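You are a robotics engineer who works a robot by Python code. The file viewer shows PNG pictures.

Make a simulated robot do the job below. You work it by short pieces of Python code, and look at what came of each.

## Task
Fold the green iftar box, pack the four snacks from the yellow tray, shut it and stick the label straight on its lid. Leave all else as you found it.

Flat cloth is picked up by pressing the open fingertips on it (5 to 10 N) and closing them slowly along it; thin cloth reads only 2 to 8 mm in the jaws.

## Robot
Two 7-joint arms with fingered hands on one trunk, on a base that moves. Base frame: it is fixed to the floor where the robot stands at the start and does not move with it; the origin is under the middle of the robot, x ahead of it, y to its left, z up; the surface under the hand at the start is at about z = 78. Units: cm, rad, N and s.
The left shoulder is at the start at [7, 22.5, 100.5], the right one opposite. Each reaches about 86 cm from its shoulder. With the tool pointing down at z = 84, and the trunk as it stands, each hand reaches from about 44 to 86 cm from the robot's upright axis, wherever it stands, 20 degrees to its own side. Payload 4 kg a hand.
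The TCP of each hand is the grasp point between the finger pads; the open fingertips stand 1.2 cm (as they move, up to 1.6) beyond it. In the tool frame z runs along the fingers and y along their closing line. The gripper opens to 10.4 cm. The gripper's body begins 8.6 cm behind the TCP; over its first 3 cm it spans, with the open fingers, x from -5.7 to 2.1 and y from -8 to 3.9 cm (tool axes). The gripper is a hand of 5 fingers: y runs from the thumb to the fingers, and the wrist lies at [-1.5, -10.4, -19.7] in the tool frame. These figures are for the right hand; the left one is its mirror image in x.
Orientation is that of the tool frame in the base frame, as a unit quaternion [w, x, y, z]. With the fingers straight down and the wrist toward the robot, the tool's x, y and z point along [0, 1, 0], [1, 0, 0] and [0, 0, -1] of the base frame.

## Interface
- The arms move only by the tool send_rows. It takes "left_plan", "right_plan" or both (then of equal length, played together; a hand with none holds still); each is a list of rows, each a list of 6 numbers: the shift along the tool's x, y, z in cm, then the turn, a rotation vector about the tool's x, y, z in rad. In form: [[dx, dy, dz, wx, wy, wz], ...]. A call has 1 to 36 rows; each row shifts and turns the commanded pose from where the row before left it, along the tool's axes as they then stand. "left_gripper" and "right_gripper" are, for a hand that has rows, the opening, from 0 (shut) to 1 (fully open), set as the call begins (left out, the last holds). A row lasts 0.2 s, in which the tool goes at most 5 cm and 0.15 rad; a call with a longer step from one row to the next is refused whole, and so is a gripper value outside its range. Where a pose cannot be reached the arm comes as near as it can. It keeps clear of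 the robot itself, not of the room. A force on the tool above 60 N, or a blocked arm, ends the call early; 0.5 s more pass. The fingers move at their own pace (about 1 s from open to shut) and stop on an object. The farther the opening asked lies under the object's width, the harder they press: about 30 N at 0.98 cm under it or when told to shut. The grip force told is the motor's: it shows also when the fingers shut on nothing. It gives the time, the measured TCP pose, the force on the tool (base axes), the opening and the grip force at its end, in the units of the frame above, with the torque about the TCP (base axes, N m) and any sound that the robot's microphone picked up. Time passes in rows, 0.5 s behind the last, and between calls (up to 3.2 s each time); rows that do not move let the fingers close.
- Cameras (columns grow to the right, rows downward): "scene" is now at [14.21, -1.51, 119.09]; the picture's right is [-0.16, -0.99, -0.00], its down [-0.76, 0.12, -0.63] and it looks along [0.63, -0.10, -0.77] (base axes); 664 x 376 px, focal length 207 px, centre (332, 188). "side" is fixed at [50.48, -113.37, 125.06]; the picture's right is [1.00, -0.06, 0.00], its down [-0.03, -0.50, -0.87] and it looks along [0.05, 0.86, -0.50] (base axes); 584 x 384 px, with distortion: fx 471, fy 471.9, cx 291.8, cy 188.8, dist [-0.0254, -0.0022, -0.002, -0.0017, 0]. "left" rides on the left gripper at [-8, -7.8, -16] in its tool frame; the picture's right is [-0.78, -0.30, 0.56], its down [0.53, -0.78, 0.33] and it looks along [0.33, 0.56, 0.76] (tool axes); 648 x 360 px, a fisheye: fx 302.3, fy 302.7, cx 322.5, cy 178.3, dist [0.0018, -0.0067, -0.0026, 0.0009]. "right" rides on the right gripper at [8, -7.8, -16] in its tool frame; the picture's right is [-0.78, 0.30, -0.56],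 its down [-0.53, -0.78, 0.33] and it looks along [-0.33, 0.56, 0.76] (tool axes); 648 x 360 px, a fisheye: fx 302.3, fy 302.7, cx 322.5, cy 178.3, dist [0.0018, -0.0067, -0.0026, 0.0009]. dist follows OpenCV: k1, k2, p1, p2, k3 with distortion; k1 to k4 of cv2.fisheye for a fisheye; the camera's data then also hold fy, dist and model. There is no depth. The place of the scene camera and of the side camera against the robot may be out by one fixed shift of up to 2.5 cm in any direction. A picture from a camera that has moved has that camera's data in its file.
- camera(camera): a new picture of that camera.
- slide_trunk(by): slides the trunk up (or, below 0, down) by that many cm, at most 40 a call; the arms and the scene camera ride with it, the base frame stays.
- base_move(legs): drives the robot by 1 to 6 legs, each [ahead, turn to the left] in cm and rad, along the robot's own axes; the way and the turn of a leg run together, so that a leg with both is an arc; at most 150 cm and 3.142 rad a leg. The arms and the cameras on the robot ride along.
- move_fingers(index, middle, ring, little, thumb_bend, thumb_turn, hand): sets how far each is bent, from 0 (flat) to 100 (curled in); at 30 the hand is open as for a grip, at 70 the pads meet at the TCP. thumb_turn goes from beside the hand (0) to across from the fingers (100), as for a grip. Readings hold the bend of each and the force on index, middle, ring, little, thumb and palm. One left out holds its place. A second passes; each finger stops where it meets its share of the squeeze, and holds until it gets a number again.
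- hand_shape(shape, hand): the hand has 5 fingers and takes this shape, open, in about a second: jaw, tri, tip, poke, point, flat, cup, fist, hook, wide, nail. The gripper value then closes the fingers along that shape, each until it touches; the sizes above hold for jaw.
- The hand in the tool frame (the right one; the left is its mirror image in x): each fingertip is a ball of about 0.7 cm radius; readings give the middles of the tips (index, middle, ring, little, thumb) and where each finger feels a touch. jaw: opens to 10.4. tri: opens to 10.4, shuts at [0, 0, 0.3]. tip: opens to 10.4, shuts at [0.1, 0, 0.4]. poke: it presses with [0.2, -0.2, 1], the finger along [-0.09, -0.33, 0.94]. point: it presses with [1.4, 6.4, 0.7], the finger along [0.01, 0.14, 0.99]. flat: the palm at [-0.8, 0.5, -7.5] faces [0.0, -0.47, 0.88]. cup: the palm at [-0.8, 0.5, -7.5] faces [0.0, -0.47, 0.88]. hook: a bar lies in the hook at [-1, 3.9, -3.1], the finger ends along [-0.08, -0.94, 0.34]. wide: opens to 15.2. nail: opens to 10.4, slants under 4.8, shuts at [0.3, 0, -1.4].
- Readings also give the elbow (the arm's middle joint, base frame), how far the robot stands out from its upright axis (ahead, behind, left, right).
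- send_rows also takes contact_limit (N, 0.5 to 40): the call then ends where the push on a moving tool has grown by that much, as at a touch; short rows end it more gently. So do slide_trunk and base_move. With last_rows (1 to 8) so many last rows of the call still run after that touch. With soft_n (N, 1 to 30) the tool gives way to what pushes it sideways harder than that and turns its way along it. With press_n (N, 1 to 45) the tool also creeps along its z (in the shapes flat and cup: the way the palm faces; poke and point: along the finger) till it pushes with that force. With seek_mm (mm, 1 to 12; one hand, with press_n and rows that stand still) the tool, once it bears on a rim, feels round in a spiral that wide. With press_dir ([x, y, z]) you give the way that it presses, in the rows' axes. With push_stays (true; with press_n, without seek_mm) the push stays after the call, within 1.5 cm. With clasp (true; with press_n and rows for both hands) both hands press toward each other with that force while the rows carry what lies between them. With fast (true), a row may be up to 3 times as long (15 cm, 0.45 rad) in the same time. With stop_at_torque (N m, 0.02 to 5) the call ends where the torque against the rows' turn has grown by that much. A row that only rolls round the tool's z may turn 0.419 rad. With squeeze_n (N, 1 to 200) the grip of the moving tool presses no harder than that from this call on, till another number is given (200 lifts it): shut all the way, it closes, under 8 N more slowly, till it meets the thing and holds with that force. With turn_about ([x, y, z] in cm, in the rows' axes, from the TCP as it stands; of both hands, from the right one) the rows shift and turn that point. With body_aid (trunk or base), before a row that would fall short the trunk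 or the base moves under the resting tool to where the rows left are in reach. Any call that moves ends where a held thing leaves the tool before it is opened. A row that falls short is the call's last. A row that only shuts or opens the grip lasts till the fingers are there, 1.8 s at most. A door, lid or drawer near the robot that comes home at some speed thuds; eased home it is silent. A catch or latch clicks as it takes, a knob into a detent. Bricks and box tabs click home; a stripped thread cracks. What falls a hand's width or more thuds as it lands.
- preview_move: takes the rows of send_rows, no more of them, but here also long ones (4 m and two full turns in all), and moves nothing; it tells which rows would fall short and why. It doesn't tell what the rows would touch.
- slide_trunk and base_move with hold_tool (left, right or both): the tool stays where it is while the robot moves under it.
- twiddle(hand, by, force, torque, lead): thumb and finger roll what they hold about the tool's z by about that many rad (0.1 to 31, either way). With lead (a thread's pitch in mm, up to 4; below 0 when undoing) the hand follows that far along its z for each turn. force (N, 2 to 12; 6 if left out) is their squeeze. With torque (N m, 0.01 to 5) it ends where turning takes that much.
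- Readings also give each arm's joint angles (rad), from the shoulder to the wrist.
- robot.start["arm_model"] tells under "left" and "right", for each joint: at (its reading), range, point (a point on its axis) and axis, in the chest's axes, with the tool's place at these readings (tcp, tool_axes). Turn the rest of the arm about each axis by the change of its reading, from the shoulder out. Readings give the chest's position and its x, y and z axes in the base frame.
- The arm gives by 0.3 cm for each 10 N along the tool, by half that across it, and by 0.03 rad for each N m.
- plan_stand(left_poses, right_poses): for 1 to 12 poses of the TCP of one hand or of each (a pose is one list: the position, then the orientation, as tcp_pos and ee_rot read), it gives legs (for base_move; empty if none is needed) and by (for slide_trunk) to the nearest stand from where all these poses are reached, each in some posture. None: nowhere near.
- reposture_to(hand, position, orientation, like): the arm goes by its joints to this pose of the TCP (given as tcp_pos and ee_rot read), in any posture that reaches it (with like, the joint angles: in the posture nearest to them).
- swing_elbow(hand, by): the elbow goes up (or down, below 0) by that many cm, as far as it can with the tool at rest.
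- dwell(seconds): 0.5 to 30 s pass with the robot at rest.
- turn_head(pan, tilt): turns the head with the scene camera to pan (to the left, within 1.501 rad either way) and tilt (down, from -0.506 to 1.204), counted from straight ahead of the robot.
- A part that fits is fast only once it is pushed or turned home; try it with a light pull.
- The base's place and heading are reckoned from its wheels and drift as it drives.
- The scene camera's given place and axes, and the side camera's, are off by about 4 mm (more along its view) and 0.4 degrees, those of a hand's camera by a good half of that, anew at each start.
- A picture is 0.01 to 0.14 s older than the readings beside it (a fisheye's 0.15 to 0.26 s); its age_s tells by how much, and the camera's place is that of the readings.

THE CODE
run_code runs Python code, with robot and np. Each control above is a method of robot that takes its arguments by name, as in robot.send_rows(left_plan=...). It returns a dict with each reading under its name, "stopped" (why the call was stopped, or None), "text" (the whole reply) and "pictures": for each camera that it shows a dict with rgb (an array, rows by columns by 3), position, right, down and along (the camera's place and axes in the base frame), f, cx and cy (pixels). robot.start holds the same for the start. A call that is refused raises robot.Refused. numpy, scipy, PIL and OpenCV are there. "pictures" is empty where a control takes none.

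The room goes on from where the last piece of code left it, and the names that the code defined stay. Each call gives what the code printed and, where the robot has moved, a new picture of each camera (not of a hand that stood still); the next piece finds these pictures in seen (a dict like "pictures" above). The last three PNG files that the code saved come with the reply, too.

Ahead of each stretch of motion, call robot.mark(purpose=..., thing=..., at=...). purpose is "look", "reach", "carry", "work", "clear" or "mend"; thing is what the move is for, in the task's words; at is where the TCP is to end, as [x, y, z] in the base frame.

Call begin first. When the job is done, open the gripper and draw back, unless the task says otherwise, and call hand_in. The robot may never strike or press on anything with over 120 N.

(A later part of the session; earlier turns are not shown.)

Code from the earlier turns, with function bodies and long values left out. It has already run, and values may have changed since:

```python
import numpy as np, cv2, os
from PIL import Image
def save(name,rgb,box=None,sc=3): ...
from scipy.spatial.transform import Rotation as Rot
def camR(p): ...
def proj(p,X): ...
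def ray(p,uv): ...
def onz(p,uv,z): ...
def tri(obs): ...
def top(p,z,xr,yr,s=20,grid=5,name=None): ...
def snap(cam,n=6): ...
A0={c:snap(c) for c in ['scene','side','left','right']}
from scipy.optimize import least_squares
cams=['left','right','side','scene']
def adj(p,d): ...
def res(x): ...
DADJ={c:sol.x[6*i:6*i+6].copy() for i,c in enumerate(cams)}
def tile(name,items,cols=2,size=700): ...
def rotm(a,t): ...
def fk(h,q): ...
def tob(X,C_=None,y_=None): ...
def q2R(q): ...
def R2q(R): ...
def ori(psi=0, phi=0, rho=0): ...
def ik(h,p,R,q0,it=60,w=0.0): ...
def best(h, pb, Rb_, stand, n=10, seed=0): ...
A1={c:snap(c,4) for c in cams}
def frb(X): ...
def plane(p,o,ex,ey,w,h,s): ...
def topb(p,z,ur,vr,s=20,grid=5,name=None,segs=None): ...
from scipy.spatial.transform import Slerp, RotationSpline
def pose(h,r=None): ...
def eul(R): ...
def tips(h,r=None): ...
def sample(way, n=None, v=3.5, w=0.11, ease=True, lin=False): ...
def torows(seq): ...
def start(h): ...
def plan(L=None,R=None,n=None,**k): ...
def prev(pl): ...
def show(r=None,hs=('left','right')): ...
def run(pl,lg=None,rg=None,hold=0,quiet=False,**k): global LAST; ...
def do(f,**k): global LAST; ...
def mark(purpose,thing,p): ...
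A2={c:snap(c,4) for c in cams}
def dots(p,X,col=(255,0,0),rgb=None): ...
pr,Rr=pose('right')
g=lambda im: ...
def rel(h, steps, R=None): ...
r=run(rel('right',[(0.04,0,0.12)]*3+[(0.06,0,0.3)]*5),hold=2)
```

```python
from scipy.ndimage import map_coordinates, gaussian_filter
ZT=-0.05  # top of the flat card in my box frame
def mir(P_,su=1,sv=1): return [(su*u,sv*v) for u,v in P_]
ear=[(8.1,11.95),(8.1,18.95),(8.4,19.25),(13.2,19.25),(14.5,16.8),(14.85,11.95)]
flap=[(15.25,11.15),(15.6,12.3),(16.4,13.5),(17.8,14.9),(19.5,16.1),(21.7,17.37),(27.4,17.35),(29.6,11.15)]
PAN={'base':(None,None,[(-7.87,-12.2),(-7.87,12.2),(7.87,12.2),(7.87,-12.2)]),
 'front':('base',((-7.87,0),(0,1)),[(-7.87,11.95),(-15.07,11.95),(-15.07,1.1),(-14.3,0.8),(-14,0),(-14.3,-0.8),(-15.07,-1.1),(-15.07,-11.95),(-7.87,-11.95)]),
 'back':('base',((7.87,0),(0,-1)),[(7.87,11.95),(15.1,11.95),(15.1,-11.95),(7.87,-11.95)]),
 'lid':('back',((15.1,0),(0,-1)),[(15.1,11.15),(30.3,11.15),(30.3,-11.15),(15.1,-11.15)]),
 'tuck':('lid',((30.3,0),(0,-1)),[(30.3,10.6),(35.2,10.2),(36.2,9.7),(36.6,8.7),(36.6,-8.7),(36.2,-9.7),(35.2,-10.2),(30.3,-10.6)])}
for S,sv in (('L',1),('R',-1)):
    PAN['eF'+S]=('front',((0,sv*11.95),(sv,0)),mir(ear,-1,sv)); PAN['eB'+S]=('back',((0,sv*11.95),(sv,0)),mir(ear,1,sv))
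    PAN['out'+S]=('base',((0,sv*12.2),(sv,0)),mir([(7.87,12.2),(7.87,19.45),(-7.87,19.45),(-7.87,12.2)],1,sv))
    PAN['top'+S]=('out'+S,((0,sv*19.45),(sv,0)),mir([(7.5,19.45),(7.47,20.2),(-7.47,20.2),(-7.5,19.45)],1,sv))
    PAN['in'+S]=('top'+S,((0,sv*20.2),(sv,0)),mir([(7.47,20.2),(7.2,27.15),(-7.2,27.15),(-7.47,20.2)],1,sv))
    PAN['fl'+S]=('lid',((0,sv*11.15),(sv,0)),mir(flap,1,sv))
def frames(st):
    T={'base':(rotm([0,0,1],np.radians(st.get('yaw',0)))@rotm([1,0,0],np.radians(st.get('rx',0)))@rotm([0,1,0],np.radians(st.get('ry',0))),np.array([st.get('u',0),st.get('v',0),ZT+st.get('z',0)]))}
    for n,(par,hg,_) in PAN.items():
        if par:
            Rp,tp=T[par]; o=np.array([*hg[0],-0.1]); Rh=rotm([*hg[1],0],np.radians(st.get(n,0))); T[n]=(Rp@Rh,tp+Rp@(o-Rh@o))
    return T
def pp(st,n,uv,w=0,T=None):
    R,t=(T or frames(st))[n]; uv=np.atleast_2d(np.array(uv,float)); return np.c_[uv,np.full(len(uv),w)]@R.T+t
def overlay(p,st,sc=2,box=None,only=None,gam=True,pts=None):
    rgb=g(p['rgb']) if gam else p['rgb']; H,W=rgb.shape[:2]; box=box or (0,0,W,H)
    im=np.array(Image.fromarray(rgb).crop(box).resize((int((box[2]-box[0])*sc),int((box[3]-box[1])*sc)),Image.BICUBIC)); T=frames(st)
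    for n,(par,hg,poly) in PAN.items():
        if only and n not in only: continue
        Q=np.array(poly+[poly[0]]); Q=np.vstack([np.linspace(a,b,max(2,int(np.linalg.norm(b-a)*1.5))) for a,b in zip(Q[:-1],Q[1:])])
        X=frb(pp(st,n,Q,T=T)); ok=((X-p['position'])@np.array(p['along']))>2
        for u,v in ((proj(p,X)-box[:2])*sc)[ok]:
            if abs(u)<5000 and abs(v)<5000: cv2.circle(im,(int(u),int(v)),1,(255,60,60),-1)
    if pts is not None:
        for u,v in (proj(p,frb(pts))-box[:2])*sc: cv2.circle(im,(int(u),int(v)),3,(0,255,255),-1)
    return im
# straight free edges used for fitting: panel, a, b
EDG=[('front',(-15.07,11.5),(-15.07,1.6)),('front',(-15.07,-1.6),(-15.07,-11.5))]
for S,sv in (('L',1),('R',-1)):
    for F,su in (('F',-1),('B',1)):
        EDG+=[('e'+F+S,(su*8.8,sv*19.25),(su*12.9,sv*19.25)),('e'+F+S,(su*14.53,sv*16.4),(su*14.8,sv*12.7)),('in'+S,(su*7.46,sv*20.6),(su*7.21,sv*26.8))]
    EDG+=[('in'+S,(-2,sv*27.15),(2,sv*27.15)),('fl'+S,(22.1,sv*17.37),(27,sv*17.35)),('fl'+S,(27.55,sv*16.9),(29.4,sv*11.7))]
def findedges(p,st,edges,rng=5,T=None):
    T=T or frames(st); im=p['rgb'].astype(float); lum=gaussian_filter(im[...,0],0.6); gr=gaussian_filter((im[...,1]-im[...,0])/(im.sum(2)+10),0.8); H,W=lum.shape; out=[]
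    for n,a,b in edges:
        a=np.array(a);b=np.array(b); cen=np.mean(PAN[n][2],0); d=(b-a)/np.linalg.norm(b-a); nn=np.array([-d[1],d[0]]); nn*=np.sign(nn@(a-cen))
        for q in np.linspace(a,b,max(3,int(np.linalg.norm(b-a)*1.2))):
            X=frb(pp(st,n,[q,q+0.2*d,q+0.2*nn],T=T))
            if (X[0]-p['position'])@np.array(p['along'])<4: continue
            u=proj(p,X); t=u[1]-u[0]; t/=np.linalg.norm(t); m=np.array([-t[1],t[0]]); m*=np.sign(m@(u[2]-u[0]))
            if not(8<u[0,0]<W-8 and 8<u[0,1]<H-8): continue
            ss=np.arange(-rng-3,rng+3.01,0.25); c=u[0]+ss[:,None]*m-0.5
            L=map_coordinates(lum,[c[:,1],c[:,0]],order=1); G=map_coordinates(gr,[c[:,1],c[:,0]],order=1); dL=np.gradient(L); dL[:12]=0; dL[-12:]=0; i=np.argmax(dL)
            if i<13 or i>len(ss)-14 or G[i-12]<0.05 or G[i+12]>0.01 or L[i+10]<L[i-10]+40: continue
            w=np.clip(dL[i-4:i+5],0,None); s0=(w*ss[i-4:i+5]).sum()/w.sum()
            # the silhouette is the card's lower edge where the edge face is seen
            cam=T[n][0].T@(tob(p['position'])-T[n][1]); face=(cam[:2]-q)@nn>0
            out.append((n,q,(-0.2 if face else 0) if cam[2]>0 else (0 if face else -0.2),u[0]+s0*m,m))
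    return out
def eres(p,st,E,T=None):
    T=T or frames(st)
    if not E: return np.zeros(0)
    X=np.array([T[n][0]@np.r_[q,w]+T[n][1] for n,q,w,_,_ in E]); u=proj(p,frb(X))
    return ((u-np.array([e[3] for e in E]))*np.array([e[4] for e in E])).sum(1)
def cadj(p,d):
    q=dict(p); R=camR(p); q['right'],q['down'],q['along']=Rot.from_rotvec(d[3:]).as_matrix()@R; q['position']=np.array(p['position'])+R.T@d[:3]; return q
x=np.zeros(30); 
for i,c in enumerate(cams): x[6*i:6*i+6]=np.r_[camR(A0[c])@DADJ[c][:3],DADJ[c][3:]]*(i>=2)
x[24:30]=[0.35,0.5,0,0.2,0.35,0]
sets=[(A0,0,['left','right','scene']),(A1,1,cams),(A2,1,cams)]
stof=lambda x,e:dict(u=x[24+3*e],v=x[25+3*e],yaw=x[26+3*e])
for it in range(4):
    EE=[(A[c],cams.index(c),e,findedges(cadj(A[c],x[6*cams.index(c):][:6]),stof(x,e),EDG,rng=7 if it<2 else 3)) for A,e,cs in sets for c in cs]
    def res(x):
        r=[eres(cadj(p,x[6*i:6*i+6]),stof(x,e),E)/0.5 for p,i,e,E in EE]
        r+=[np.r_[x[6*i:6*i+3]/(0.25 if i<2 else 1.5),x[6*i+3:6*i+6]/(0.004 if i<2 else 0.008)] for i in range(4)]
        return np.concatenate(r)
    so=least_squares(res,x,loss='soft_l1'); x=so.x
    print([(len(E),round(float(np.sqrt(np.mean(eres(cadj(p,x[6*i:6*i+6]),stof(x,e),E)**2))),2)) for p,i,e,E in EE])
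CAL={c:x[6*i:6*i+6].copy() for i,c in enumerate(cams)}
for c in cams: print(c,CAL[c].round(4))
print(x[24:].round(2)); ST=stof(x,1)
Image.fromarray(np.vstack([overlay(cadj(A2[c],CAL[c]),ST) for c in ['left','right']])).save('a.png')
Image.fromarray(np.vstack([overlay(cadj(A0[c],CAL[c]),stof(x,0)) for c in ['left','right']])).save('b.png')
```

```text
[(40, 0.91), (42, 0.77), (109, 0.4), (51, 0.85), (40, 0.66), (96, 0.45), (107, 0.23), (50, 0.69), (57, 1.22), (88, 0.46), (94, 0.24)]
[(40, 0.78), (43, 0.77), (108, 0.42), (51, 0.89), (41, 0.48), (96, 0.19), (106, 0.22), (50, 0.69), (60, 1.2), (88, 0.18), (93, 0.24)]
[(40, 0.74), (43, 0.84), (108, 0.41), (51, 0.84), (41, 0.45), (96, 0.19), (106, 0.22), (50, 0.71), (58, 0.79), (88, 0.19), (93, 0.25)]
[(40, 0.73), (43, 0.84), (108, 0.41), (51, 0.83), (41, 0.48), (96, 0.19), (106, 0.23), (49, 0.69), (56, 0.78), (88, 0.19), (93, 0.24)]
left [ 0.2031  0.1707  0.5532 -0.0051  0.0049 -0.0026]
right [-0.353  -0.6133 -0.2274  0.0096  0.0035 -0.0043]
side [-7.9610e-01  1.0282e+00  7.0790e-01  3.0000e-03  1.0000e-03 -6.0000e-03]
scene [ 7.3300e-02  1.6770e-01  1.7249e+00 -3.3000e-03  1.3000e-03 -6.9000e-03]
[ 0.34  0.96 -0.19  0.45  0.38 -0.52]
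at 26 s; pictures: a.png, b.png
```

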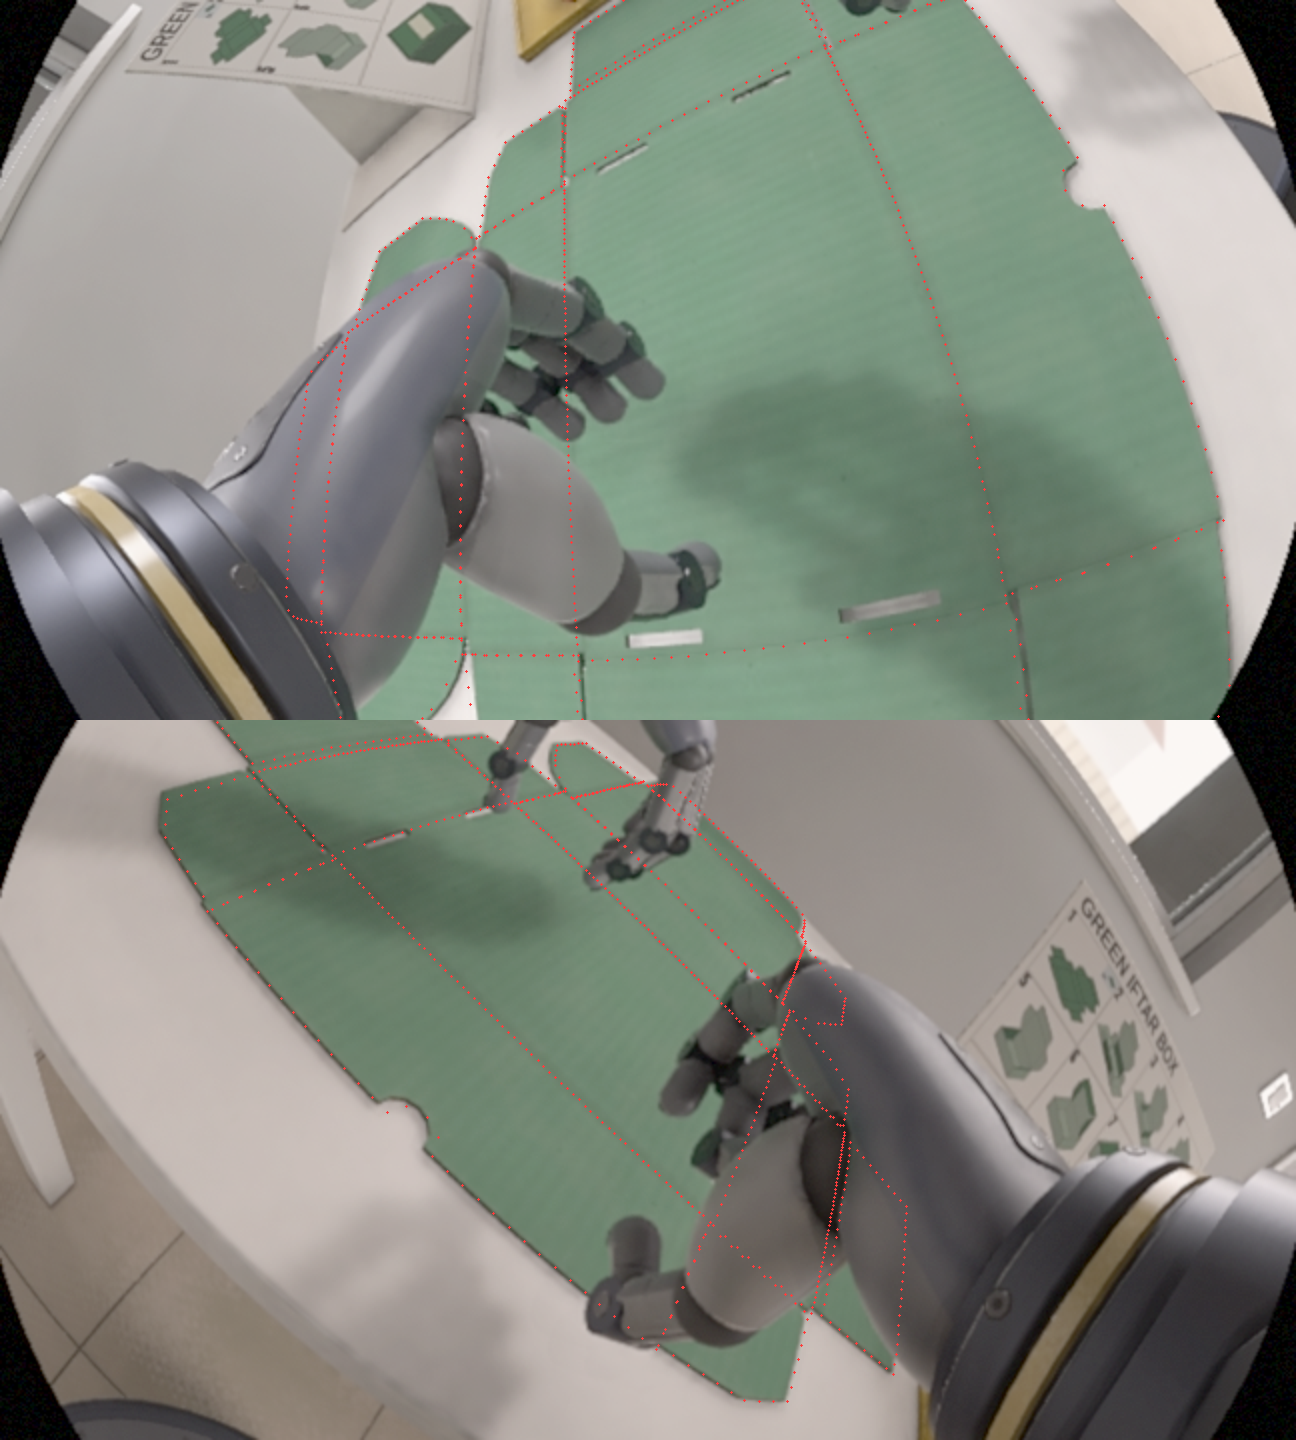

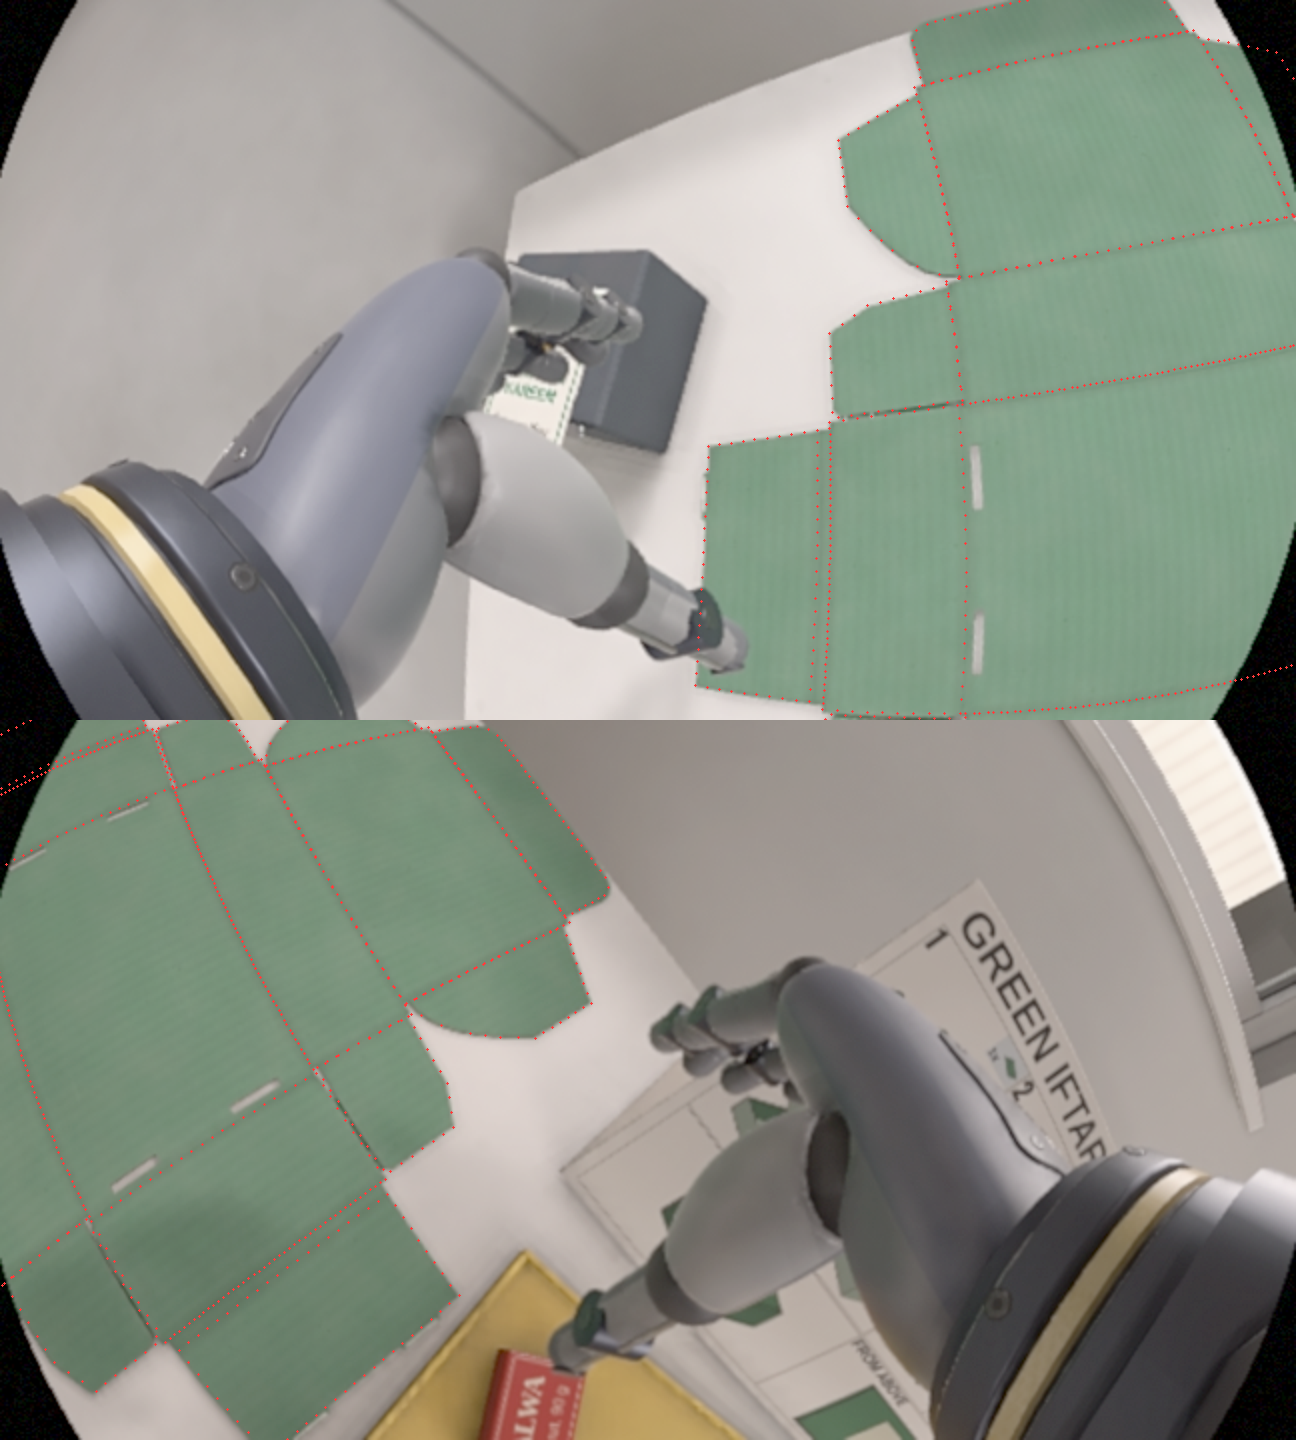

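```python
tipobs=[('left',A2,[-0.59,3.25,0.33],(322.5,190)),('left',A2,[1.09,3.26,0.41],(304,201.5)),('left',A2,[2.69,3.3,0.02],(283.5,211)),('left',A2,[0.02,-3.37,0.26],(350,282)),
 ('right',A2,[0.08,-2.64,-1.57],(316.5,260.5)),('right',A2,[0.08,2.62,-1.42],(340,187)),('left',A0,[-0.04,-5.87,0.18],(362.5,325)),('right',A0,[0,-5.83,0.23],(286,315)),('right',A0,[0.53,5.74,0.31],(335,157.5)),('left',A0,[-0.56,5.77,0.38],(312.5,161))]
TP={('left',id(A2)):(np.array([1.97,6.62,3.4]),ori(-75,0,0.2)),('right',id(A2)):(pr,Rr)}
for h in ['left','right']: TP[(h,id(A0))]=pose(h,robot.start)
for h,A,t,uv in tipobs:
    p_,R_=TP[(h,id(A))]; print(h,(proj(A[h],frb(p_+R_@np.array(t)))[0]-uv).round(1),(proj(cadj(A[h],CAL[h]),frb(p_+R_@np.array(t)))[0]-uv).round(1))
def eres2(p,st,E,s_):
    if not E: return np.zeros(0)
    T=frames(st); X=np.array([T[n][0]@np.r_[q*s_,w]+T[n][1] for n,q,w,_,_ in E]); u=proj(p,frb(X))
    return ((u-np.array([e[3] for e in E]))*np.array([e[4] for e in E])).sum(1)
def res(x):
    r=[eres2(cadj(p,x[6*i:6*i+6]),dict(stof(x,e),z=x[31]),E,x[30])/1.2 for p,i,e,E in EE]
    r+=[np.r_[x[6*i:6*i+3]/(0.2 if i<2 else 1.5),x[6*i+3:6*i+6]/(0.004 if i<2 else 0.008)] for i in range(4)]
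    for h,A,t,uv in tipobs:
        p_,R_=TP[(h,id(A))]; r.append((proj(cadj(A[h],x[6*cams.index(h):][:6]),frb(p_+R_@np.array(t)))[0]-uv)/2.5)
    r.append([x[31]/0.1]); return np.concatenate(r)
so=least_squares(res,np.r_[x[:30],1,0],loss='soft_l1'); x2=so.x
for i,c in enumerate(cams): print(c,x2[6*i:6*i+6].round(4))
print(x2[24:].round(3)); print([round(float(np.sqrt(np.mean(eres2(cadj(p,x2[6*i:6*i+6]),dict(stof(x2,e),z=x2[31]),E,x2[30])**2))),2) for p,i,e,E in EE])
```

```text
left [0.7 0.5] [-0.7 -0.1]
left [1.6 1.4] [-0.2  1.1]
left [2.3 0.9] [0.1 1. ]
left [-2.9  0.5] [-3.9  2.5]
right [-1.7  8. ] [ 6.1 14. ]
right [-1.6  7.4] [ 4.7 13.6]
left [ 0.8 -4.6] [ 0.3 -1.4]
right [-2.6  3.1] [5.8 7.8]
right [-2.9  5.3] [ 2.7 10.7]
left [2.5 3.9] [0.9 2.8]
left [ 0.1133  0.0467  0.1976 -0.0052  0.0005 -0.0036]
right [-0.0875  0.1955 -0.3841  0.0017  0.0013 -0.0079]
side [-1.0715  1.1526 -0.568   0.0032 -0.     -0.0065]
scene [ 3.3930e-01  4.3450e-01  1.0253e+00 -5.5000e-03  5.0000e-04 -9.3000e-03]
[ 0.229  0.61  -0.351  0.256  0.264 -0.605  1.011  0.004]
[0.57, 0.57, 0.48, 0.47, 0.33, 0.2, 0.31, 0.52, 0.38, 0.19, 0.32]
at 26 s; pictures: none, as the robot has not moved
```

```python
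SC=1.011
PAN={n:(par,None if hg is None else (tuple(np.array(hg[0])*SC),hg[1]),[tuple(np.array(q)*SC) for q in poly]) for n,(par,hg,poly) in PAN.items()}
EDG=[(n,tuple(np.array(a)*SC),tuple(np.array(b)*SC)) for n,a,b in EDG]
CAL={c:x2[6*i:6*i+6].copy() for i,c in enumerate(cams)}; ST=stof(x2,1)
def look(cs=cams,n=2): return {c:cadj(snap(c,n),CAL[c]) for c in cs}
def fit(A,st,keys,edges=None,rngs=(8,5,3),verbose=True):
    st=dict(st); edges=edges or EDG
    for rg in rngs:
        E={c:findedges(A[c],st,edges,rng=rg) for c in A}; v0=np.array([st.get(k,0.) for k in keys],float)
        f=lambda v:np.concatenate([eres(A[c],dict(st,**dict(zip(keys,v))),E[c])/0.6 for c in A]+[(v-v0)/30])
        so=least_squares(f,v0,loss='soft_l1'); st.update(zip(keys,so.x))
    if verbose: print({k:round(float(st[k]),2) for k in keys},{c:(len(E[c]),round(float(np.sqrt(np.mean(eres(A[c],st,E[c])**2))),2) if E[c] else None) for c in A})
    return st
A=look(); ST=fit(A,dict(ST,yaw=2,u=0.5,v=0.3),['u','v','yaw','front'])
def sheet(A,st,name='a.png',pts=None):
    Image.fromarray(np.vstack([overlay(A[c],st,pts=pts) for c in ['left','right']])).save(name)
def sheet2(A,st,name='b.png',pts=None,b1=(140,90,400,300),b2=(130,0,400,218)):
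    a=overlay(A['scene'],st,sc=700/(b1[2]-b1[0]),box=b1,pts=pts); b=overlay(A['side'],st,sc=700/(b2[2]-b2[0]),box=b2,pts=pts); h=max(len(a),len(b))
    Image.fromarray(np.hstack([np.pad(i,((0,h-len(i)),(0,0),(0,0))) for i in (a,b)])).save(name)
sheet(A,ST); sheet2(A,ST)
```

```text
{'u': 0.85, 'v': 0.39, 'yaw': 1.87, 'front': 0.75} {'left': (46, 0.66), 'right': (29, 0.42), 'side': (84, 0.34), 'scene': (70, 0.35)}
at 26 s; pictures: a.png, b.png
```

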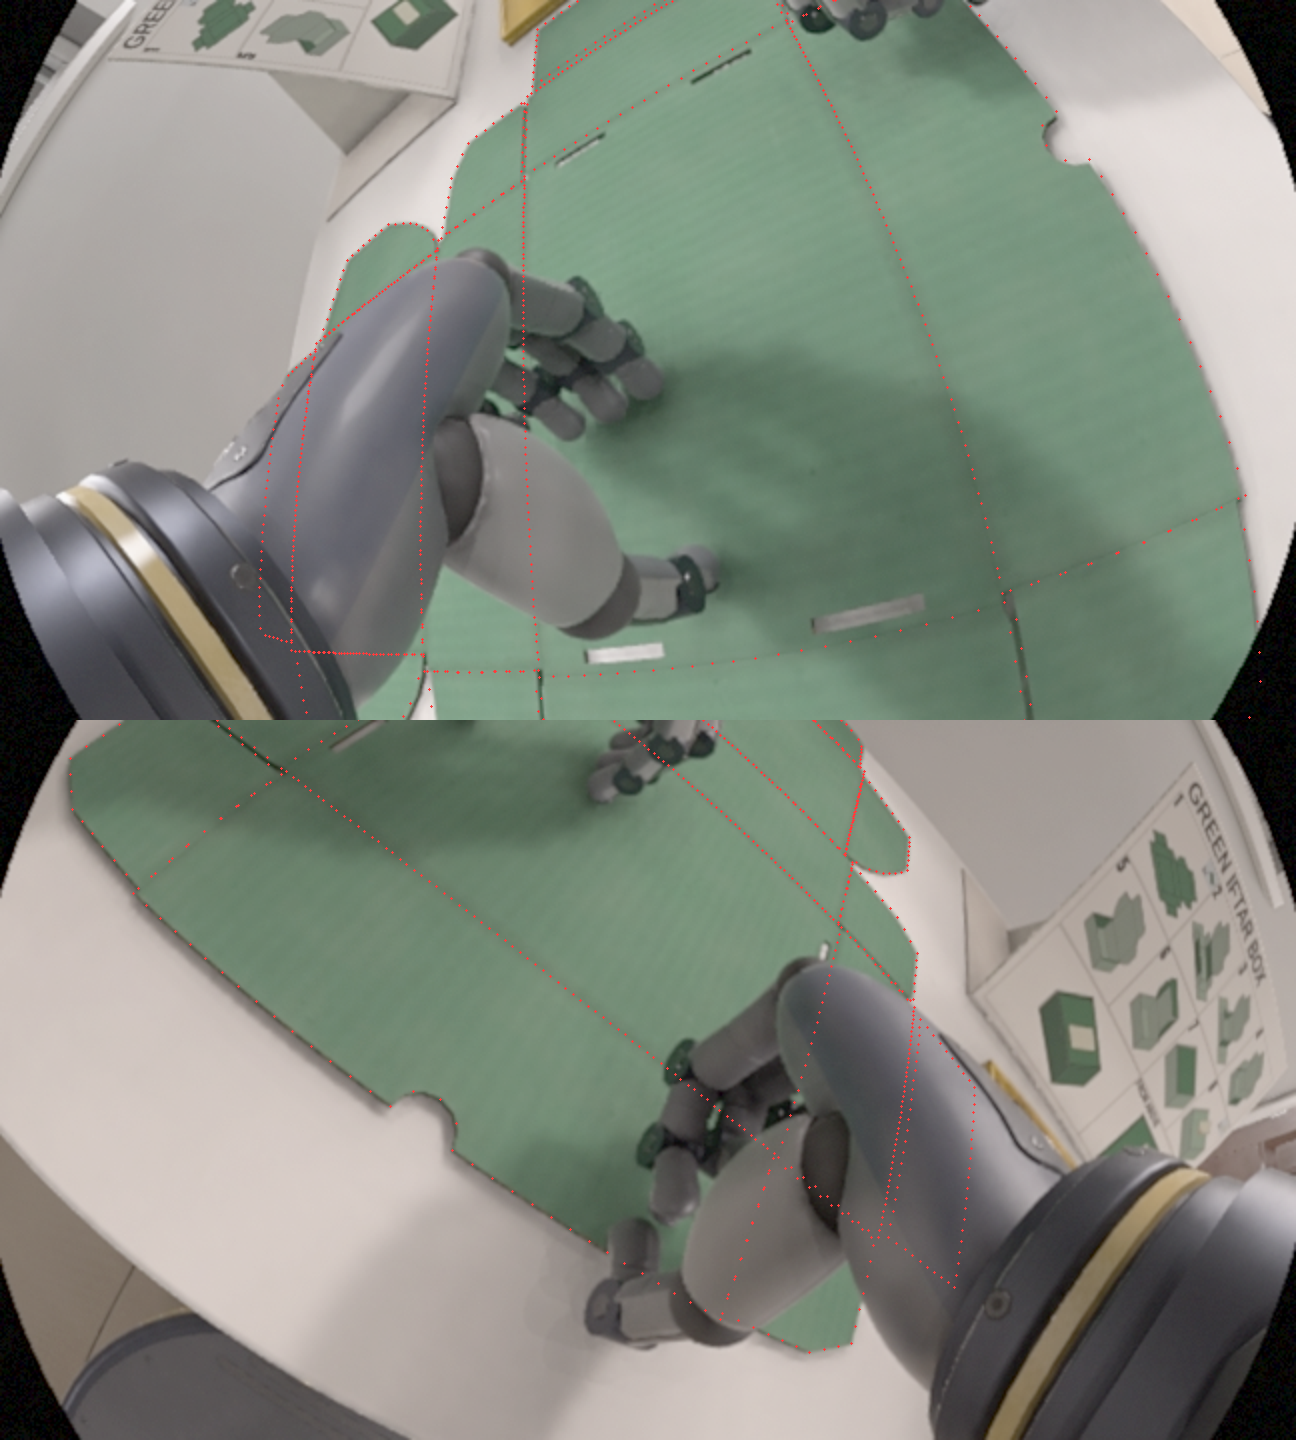

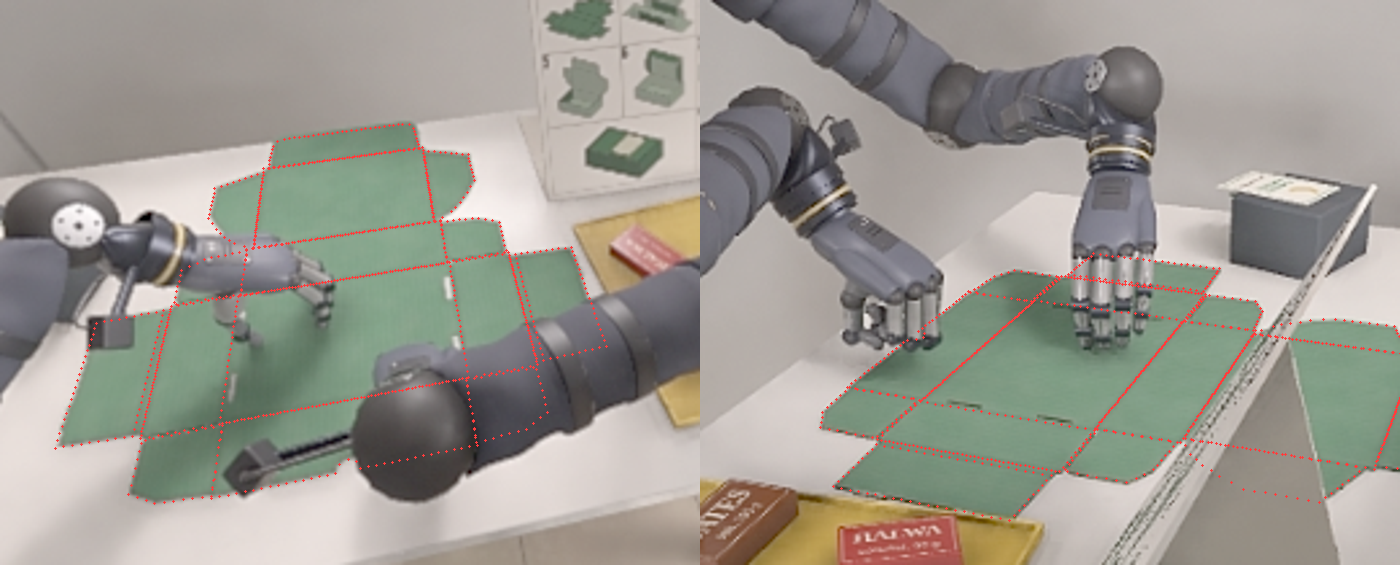

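```python
mark('mend','green iftar box: front wall',(-12.0,-2.4,-1.2))
r=run(rel('left',[(0,0,0)]),hold=3,press_n=28,push_stays=True)
Rf=ori(4,-6)
e=pp(ST,'front',[(-15.24,-3.0)])[0]; print(e)
nail=np.array([0,-2.2,-0.78])
def at(pt,R,off): return np.array(pt,float)-R@np.array(off,float)
r=run(plan(R=[(at((e[0]-0.5,e[1]-1.5,1.0),Rf,nail),Rf),(at((e[0]-0.55,e[1],-0.28),Rf,nail),Rf)],v=1.5))
r=run(rel('right',[(0,0,0)]*3+[(0.18,0,0)]*8),hold=2,press_n=4); print(r['right_fingertips']); show(r,['left'])
tile('a.png',[(g(snap('side',3)['rgb']),(165,85,235,155)),(g(snap('right',2)['rgb']),(260,210,380,330))])
```

```text
t: 26.9 | left joints allow a turn about the tool's z of: [2.618, -2.443]
left p [2.07 6.35 1.02] eul [-74.7   0.3   0.7] F [ 0.2  0.8 28.3] w 5.19 ff [11.1, 0.7, 0.0, 0.0, 16.1, 0.0] q [0.61, 0.68, -0.59, 1.7, 1.32, -1.35, -0.74] el [-26.  31.  14.]
   tips [[2.38, 3.02, 0.61], [3.93, 3.52, 0.7], [5.53, 3.87, 1.05], [7.01, 4.09, 2.27], [1.18, 9.73, 0.74]]
    left_mean force [0.29, 0.07, 23.96]
    left_touch [[-1.03, 3.48, 1.08], [0.74, 3.18, 1.19], None, None, [-0.38, -3.91, 1.06]]
[-14.2775059   -3.10104259   0.04486056]
t: 28.8 | right joints allow a turn about the tool's z of: [1.396, -4.363]
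right p [-12.61  -3.    -1.25] eul [ 3.6 -5.5 -0.2] F [-0.9  0.   0.1] w 0.67 ff [0.1, 0.0, 0.1, 0.0, 0.5, 0.1] q [1.07, 0.12, -1.66, 1.97, 0.51, -1.74, 1.73] el [-13. -35.  18.]
   tips [[-13.9, -2.61, 2.27], [-12.47, -3.82, 3.48], [-12.71, -5.57, 4.35], [-12.61, -6.59, 5.08], [-15.13, -2.89, 0.52]]
    right_touch [None, None, None, None, [-0.2, -2.17, -0.81]]
t: 31.6 | right joints allow a turn about the tool's z of: [1.396, -4.363]
right p [-11.78  -2.99  -1.24] eul [ 4.1 -5.8 -0.1] F [-12.1  -1.8   5.5] w 0.92 ff [0.0, 0.0, 0.0, 0.0, 19.2, 0.1] q [1.08, 0.12, -1.65, 1.95, 0.52, -1.72, 1.7] el [-13. -35.  18.]
   tips [[-13.05, -2.62, 2.28], [-11.6, -3.82, 3.49], [-11.82, -5.57, 4.36], [-11.71, -6.59, 5.09], [-14.56, -3.06, 0.46]]
    right_mean force [-11.7, 3.68, 5.57]
    right_touch [None, None, None, None, [0.09, -2.48, -0.83]]
[[0.46, -1.59, -3.38], [-0.84, -0.36, -4.72], [-2.57, -0.79, -5.54], [-3.6, -0.83, -6.27], [0.13, -2.94, -1.41]]
t: 31.6 | right joints allow a turn about the tool's z of: [1.396, -4.363]
left p [2.02 6.36 1.02] eul [-74.6   0.3   0.8] F [ 2.3  1.  26. ] w 5.26 ff [10.3, 0.2, 0.1, 0.1, 16.4, 0.1] q [0.61, 0.68, -0.6, 1.69, 1.32, -1.34, -0.74] el [-26.  32.  14.]
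   tips [[2.46, 3.13, 0.69], [3.99, 3.45, 0.74], [5.49, 3.89, 1.05], [6.96, 4.11, 2.28], [1.15, 9.77, 0.73]]
    left_mean force [1.65, -0.1, 26.77]
    left_touch [[-0.91, 3.42, 1.02], None, None, None, [-0.27, -3.93, 1.12]]
at 32 s; pictures: scene, right, side, a.png
```

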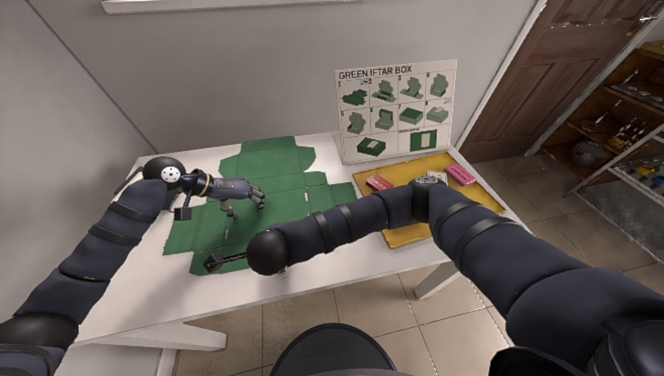

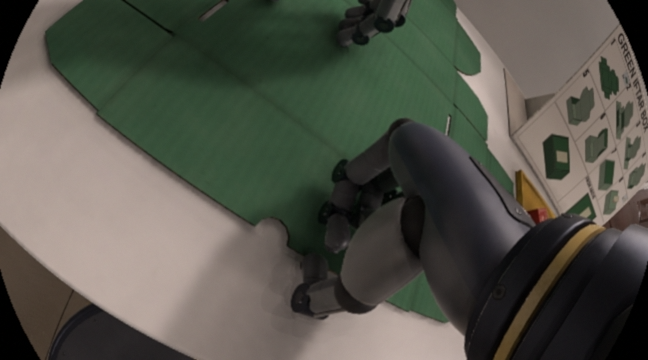

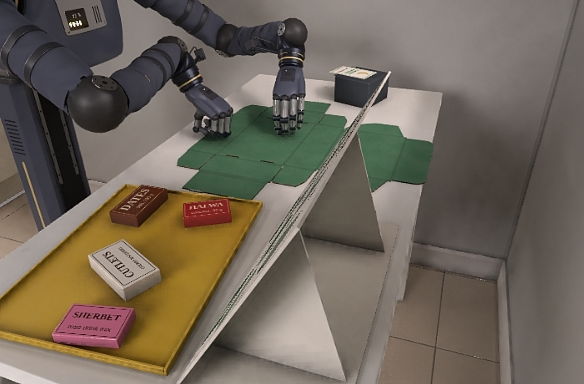

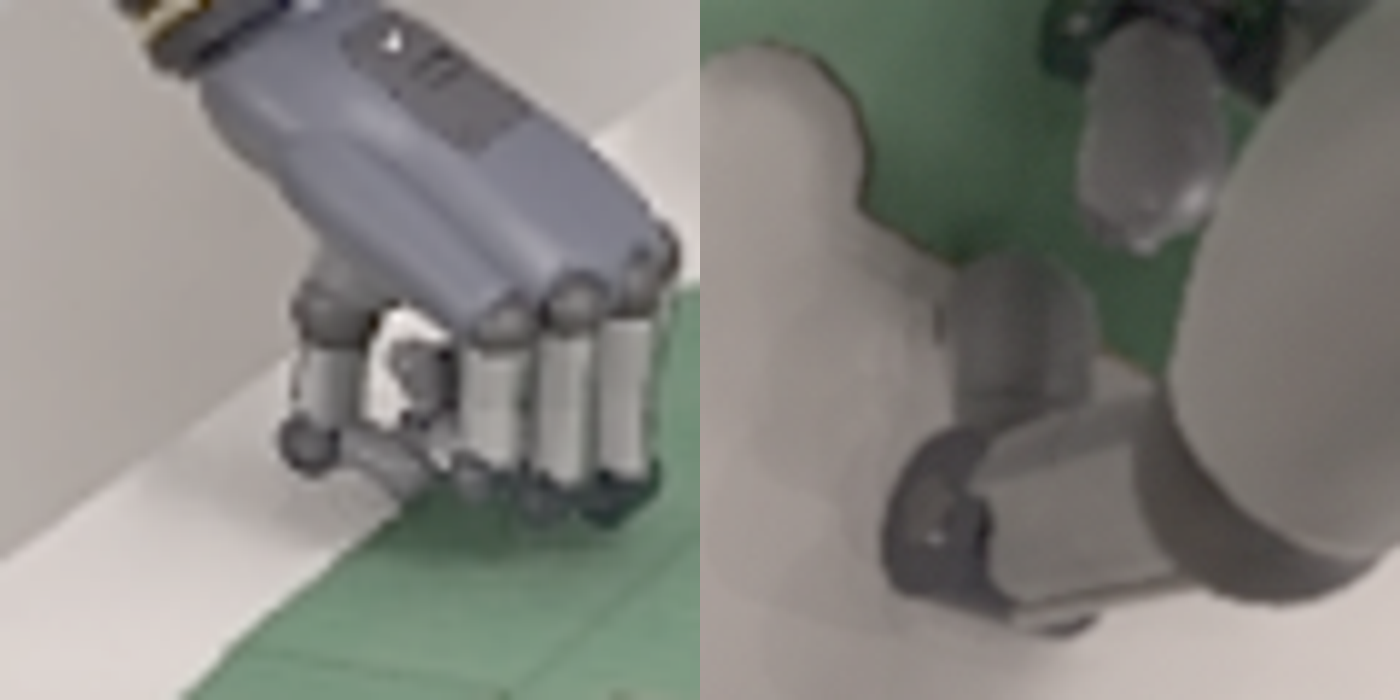

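```python
mark('work','green iftar box: front wall',(-11.6,-3,0))
r=run(rel('right',[(0.0,0,0.2),(0.02,0,0.3),(0.04,0,0.35),(0.05,0,0.35)]),hold=2); print(r['right_fingertips']); show(r,['left'])
A=look(); ST=fit(A,ST,['u','v','yaw']); s2=fit(A,dict(ST,front=8),['front'],edges=[e for e in EDG if e[0] in('front','eFL','eFR')],rngs=(14,6,3))
tile('a.png',[(g(A['side']['rgb']),(165,85,265,185)),(g(A['right']['rgb']),(240,190,380,330))])
```

```text
t: 32.9 | right joints allow a turn about the tool's z of: [1.396, -4.363]
right p [-11.49  -3.21  -0.37] eul [ 3.8 -5.7 -0.2] F [-8.5 -1.4 -1.3] w 1.0 ff [0.0, 0.1, 0.0, 0.0, 9.2, 0.0] q [1.08, 0.12, -1.63, 1.96, 0.54, -1.74, 1.7] el [-13. -36.  18.]
   tips [[-12.76, -2.82, 3.15], [-11.32, -4.03, 4.36], [-11.55, -5.77, 5.23], [-11.45, -6.8, 5.96], [-14.29, -3.23, 1.25]]
    right_mean force [-8.53, 2.34, -1.41]
    right_touch [None, None, None, None, [-0.19, -2.59, -0.63]]
[[0.46, -1.59, -3.38], [-0.84, -0.36, -4.72], [-2.57, -0.79, -5.54], [-3.6, -0.83, -6.27], [0.16, -2.95, -1.34]]
t: 32.9 | right joints allow a turn about the tool's z of: [1.396, -4.363]
left p [2.11 6.33 1.01] eul [-74.6   0.3   0.8] F [ 0.8  1.1 27.2] w 5.25 ff [10.9, 0.4, 0.0, 0.0, 16.8, 0.0] q [0.61, 0.68, -0.6, 1.69, 1.31, -1.34, -0.74] el [-26.  32.  14.]
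   tips [[2.55, 3.1, 0.68], [4.06, 3.51, 0.68], [5.58, 3.86, 1.04], [7.05, 4.09, 2.27], [1.24, 9.74, 0.72]]
    left_mean force [1.28, 0.9, 28.0]
    left_touch [[-0.87, 3.46, 1.05], [0.7, 3.12, 1.05], None, None, [-0.31, -3.86, 1.03]]
{'u': 1.07, 'v': 0.41, 'yaw': 2.13} {'left': (28, 0.67), 'right': (32, 1.43), 'side': (79, 0.84), 'scene': (68, 0.28)}
{'front': 4.02} {'left': (4, 1.38), 'right': (5, 1.58), 'side': (28, 0.59), 'scene': (16, 0.62)}
at 33 s; pictures: scene, right, side, a.png
```

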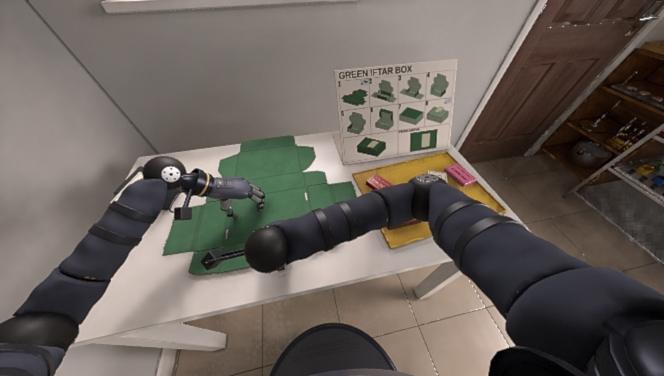

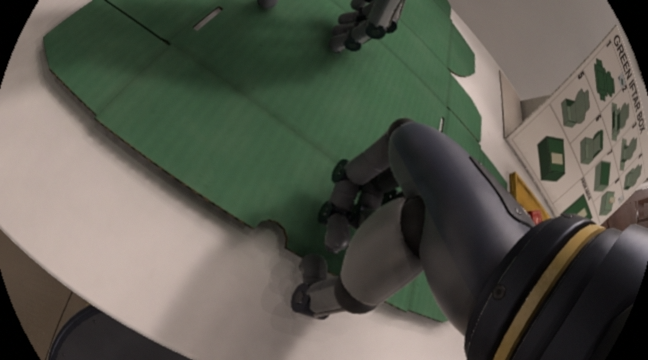

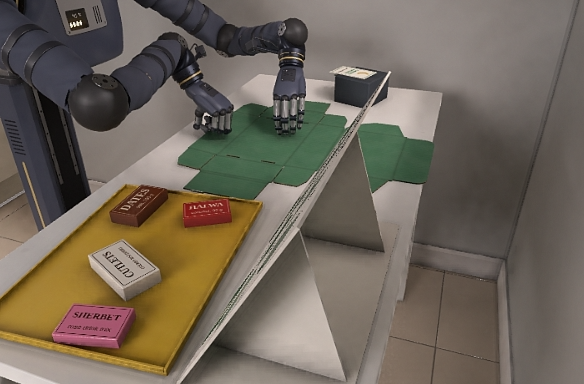

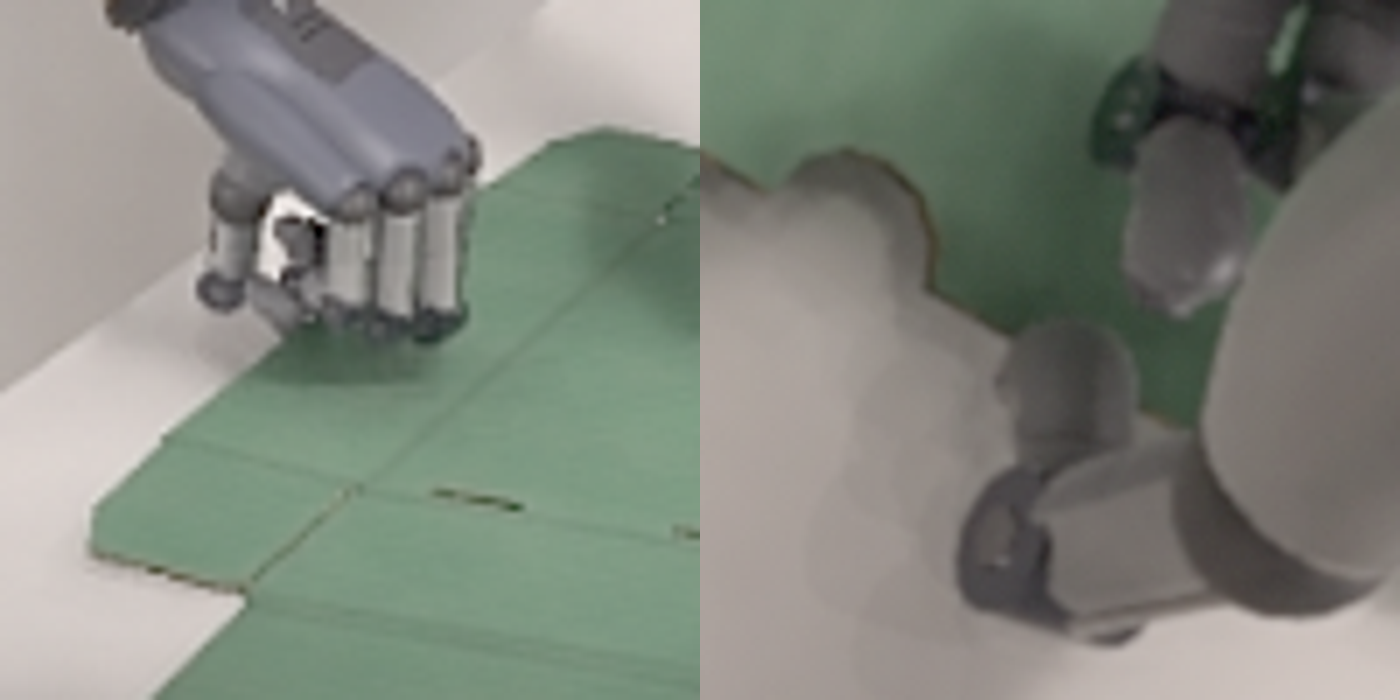

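```python
def arc(h,hinge,axis,a0,a1,n,r0,r1,out,off,R1=None):
    # relative arc: out = horizontal unit vector of the flat panel, seen from its hinge
    p,Q=start(h); out=np.array(out,float); up=np.array([0,0,1.]); f=lambda a,r:r*(np.cos(np.radians(a))*out+np.sin(np.radians(a))*up)
    c=p+Q@np.array(off)-f(a0,r0); sl=Slerp([0,1],Rot.from_matrix([Q,Q if R1 is None else R1])); seq=[]
    for t in np.linspace(0,1,n+1):
        Rr_=sl(t).as_matrix(); seq.append((c+f(a0+(a1-a0)*t,r0+(r1-r0)*t)-Rr_@np.array(off),Rr_))
    return {h:seq}
outF=rotm([0,0,1],np.radians(ST['yaw']))@np.array([-1.,0,0])
mark('work','green iftar box: front wall',(-8.6,-3,4.5))
r=run(arc('right',None,None,5,55,8,6.7,6.7,outF,(0,-2.5,-0.65),ori(4,0)),hold=2); print(r['right_fingertips']); show(r,['left'])
A=look(); FE=[e for e in EDG if e[0] in('front','eFL','eFR')]; s2=fit(A,dict(ST,front=52),['front'],edges=FE,rngs=(14,6,3)); sheet(A,s2); sheet2(A,s2)
```

```text
t: 35.4 | right joints allow a turn about the tool's z of: [1.396, -4.363]
right p [-8.13 -2.91  4.76] eul [3.4 0.1 0.1] F [-0.2  0.5  1.2] w 0.68 ff [0.0, 0.0, 0.0, 0.0, 0.0, 0.0] q [1.18, 0.12, -1.57, 1.98, 0.55, -1.78, 1.67] el [-12. -35.  22.]
   tips [[-9.84, -2.62, 8.14], [-8.44, -3.78, 9.48], [-8.77, -5.54, 10.29], [-8.75, -6.57, 11.02], [-10.83, -3.08, 6.26]]
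    right_mean force [0.38, 0.23, -0.06]
[[0.4, -1.69, -3.38], [-0.84, -0.36, -4.72], [-2.57, -0.79, -5.54], [-3.6, -0.83, -6.27], [0.0, -2.7, -1.5]]
t: 35.4 | right joints allow a turn about the tool's z of: [1.396, -4.363]
left p [1.96 6.27 1.01] eul [-74.8   0.1   0.9] F [-0.2 -0.5 26.8] w 5.26 ff [7.5, 2.3, 0.0, 0.0, 17.2, 0.0] q [0.61, 0.68, -0.6, 1.69, 1.31, -1.34, -0.74] el [-26.  32.  14.]
   tips [[2.39, 3.04, 0.67], [3.9, 3.44, 0.68], [5.42, 3.79, 1.04], [6.89, 4.01, 2.27], [1.1, 9.69, 0.73]]
    left_mean force [0.17, -0.15, 27.1]
    left_touch [[-0.87, 3.49, 1.13], [0.75, 3.21, 1.08], None, None, [-0.3, -3.98, 1.06]]
{'front': -1.02} {'left': (21, 0.72), 'right': (39, 1.02), 'side': (36, 0.4), 'scene': (40, 0.46)}
at 35 s; pictures: scene, right, side, a.png, b.png
```

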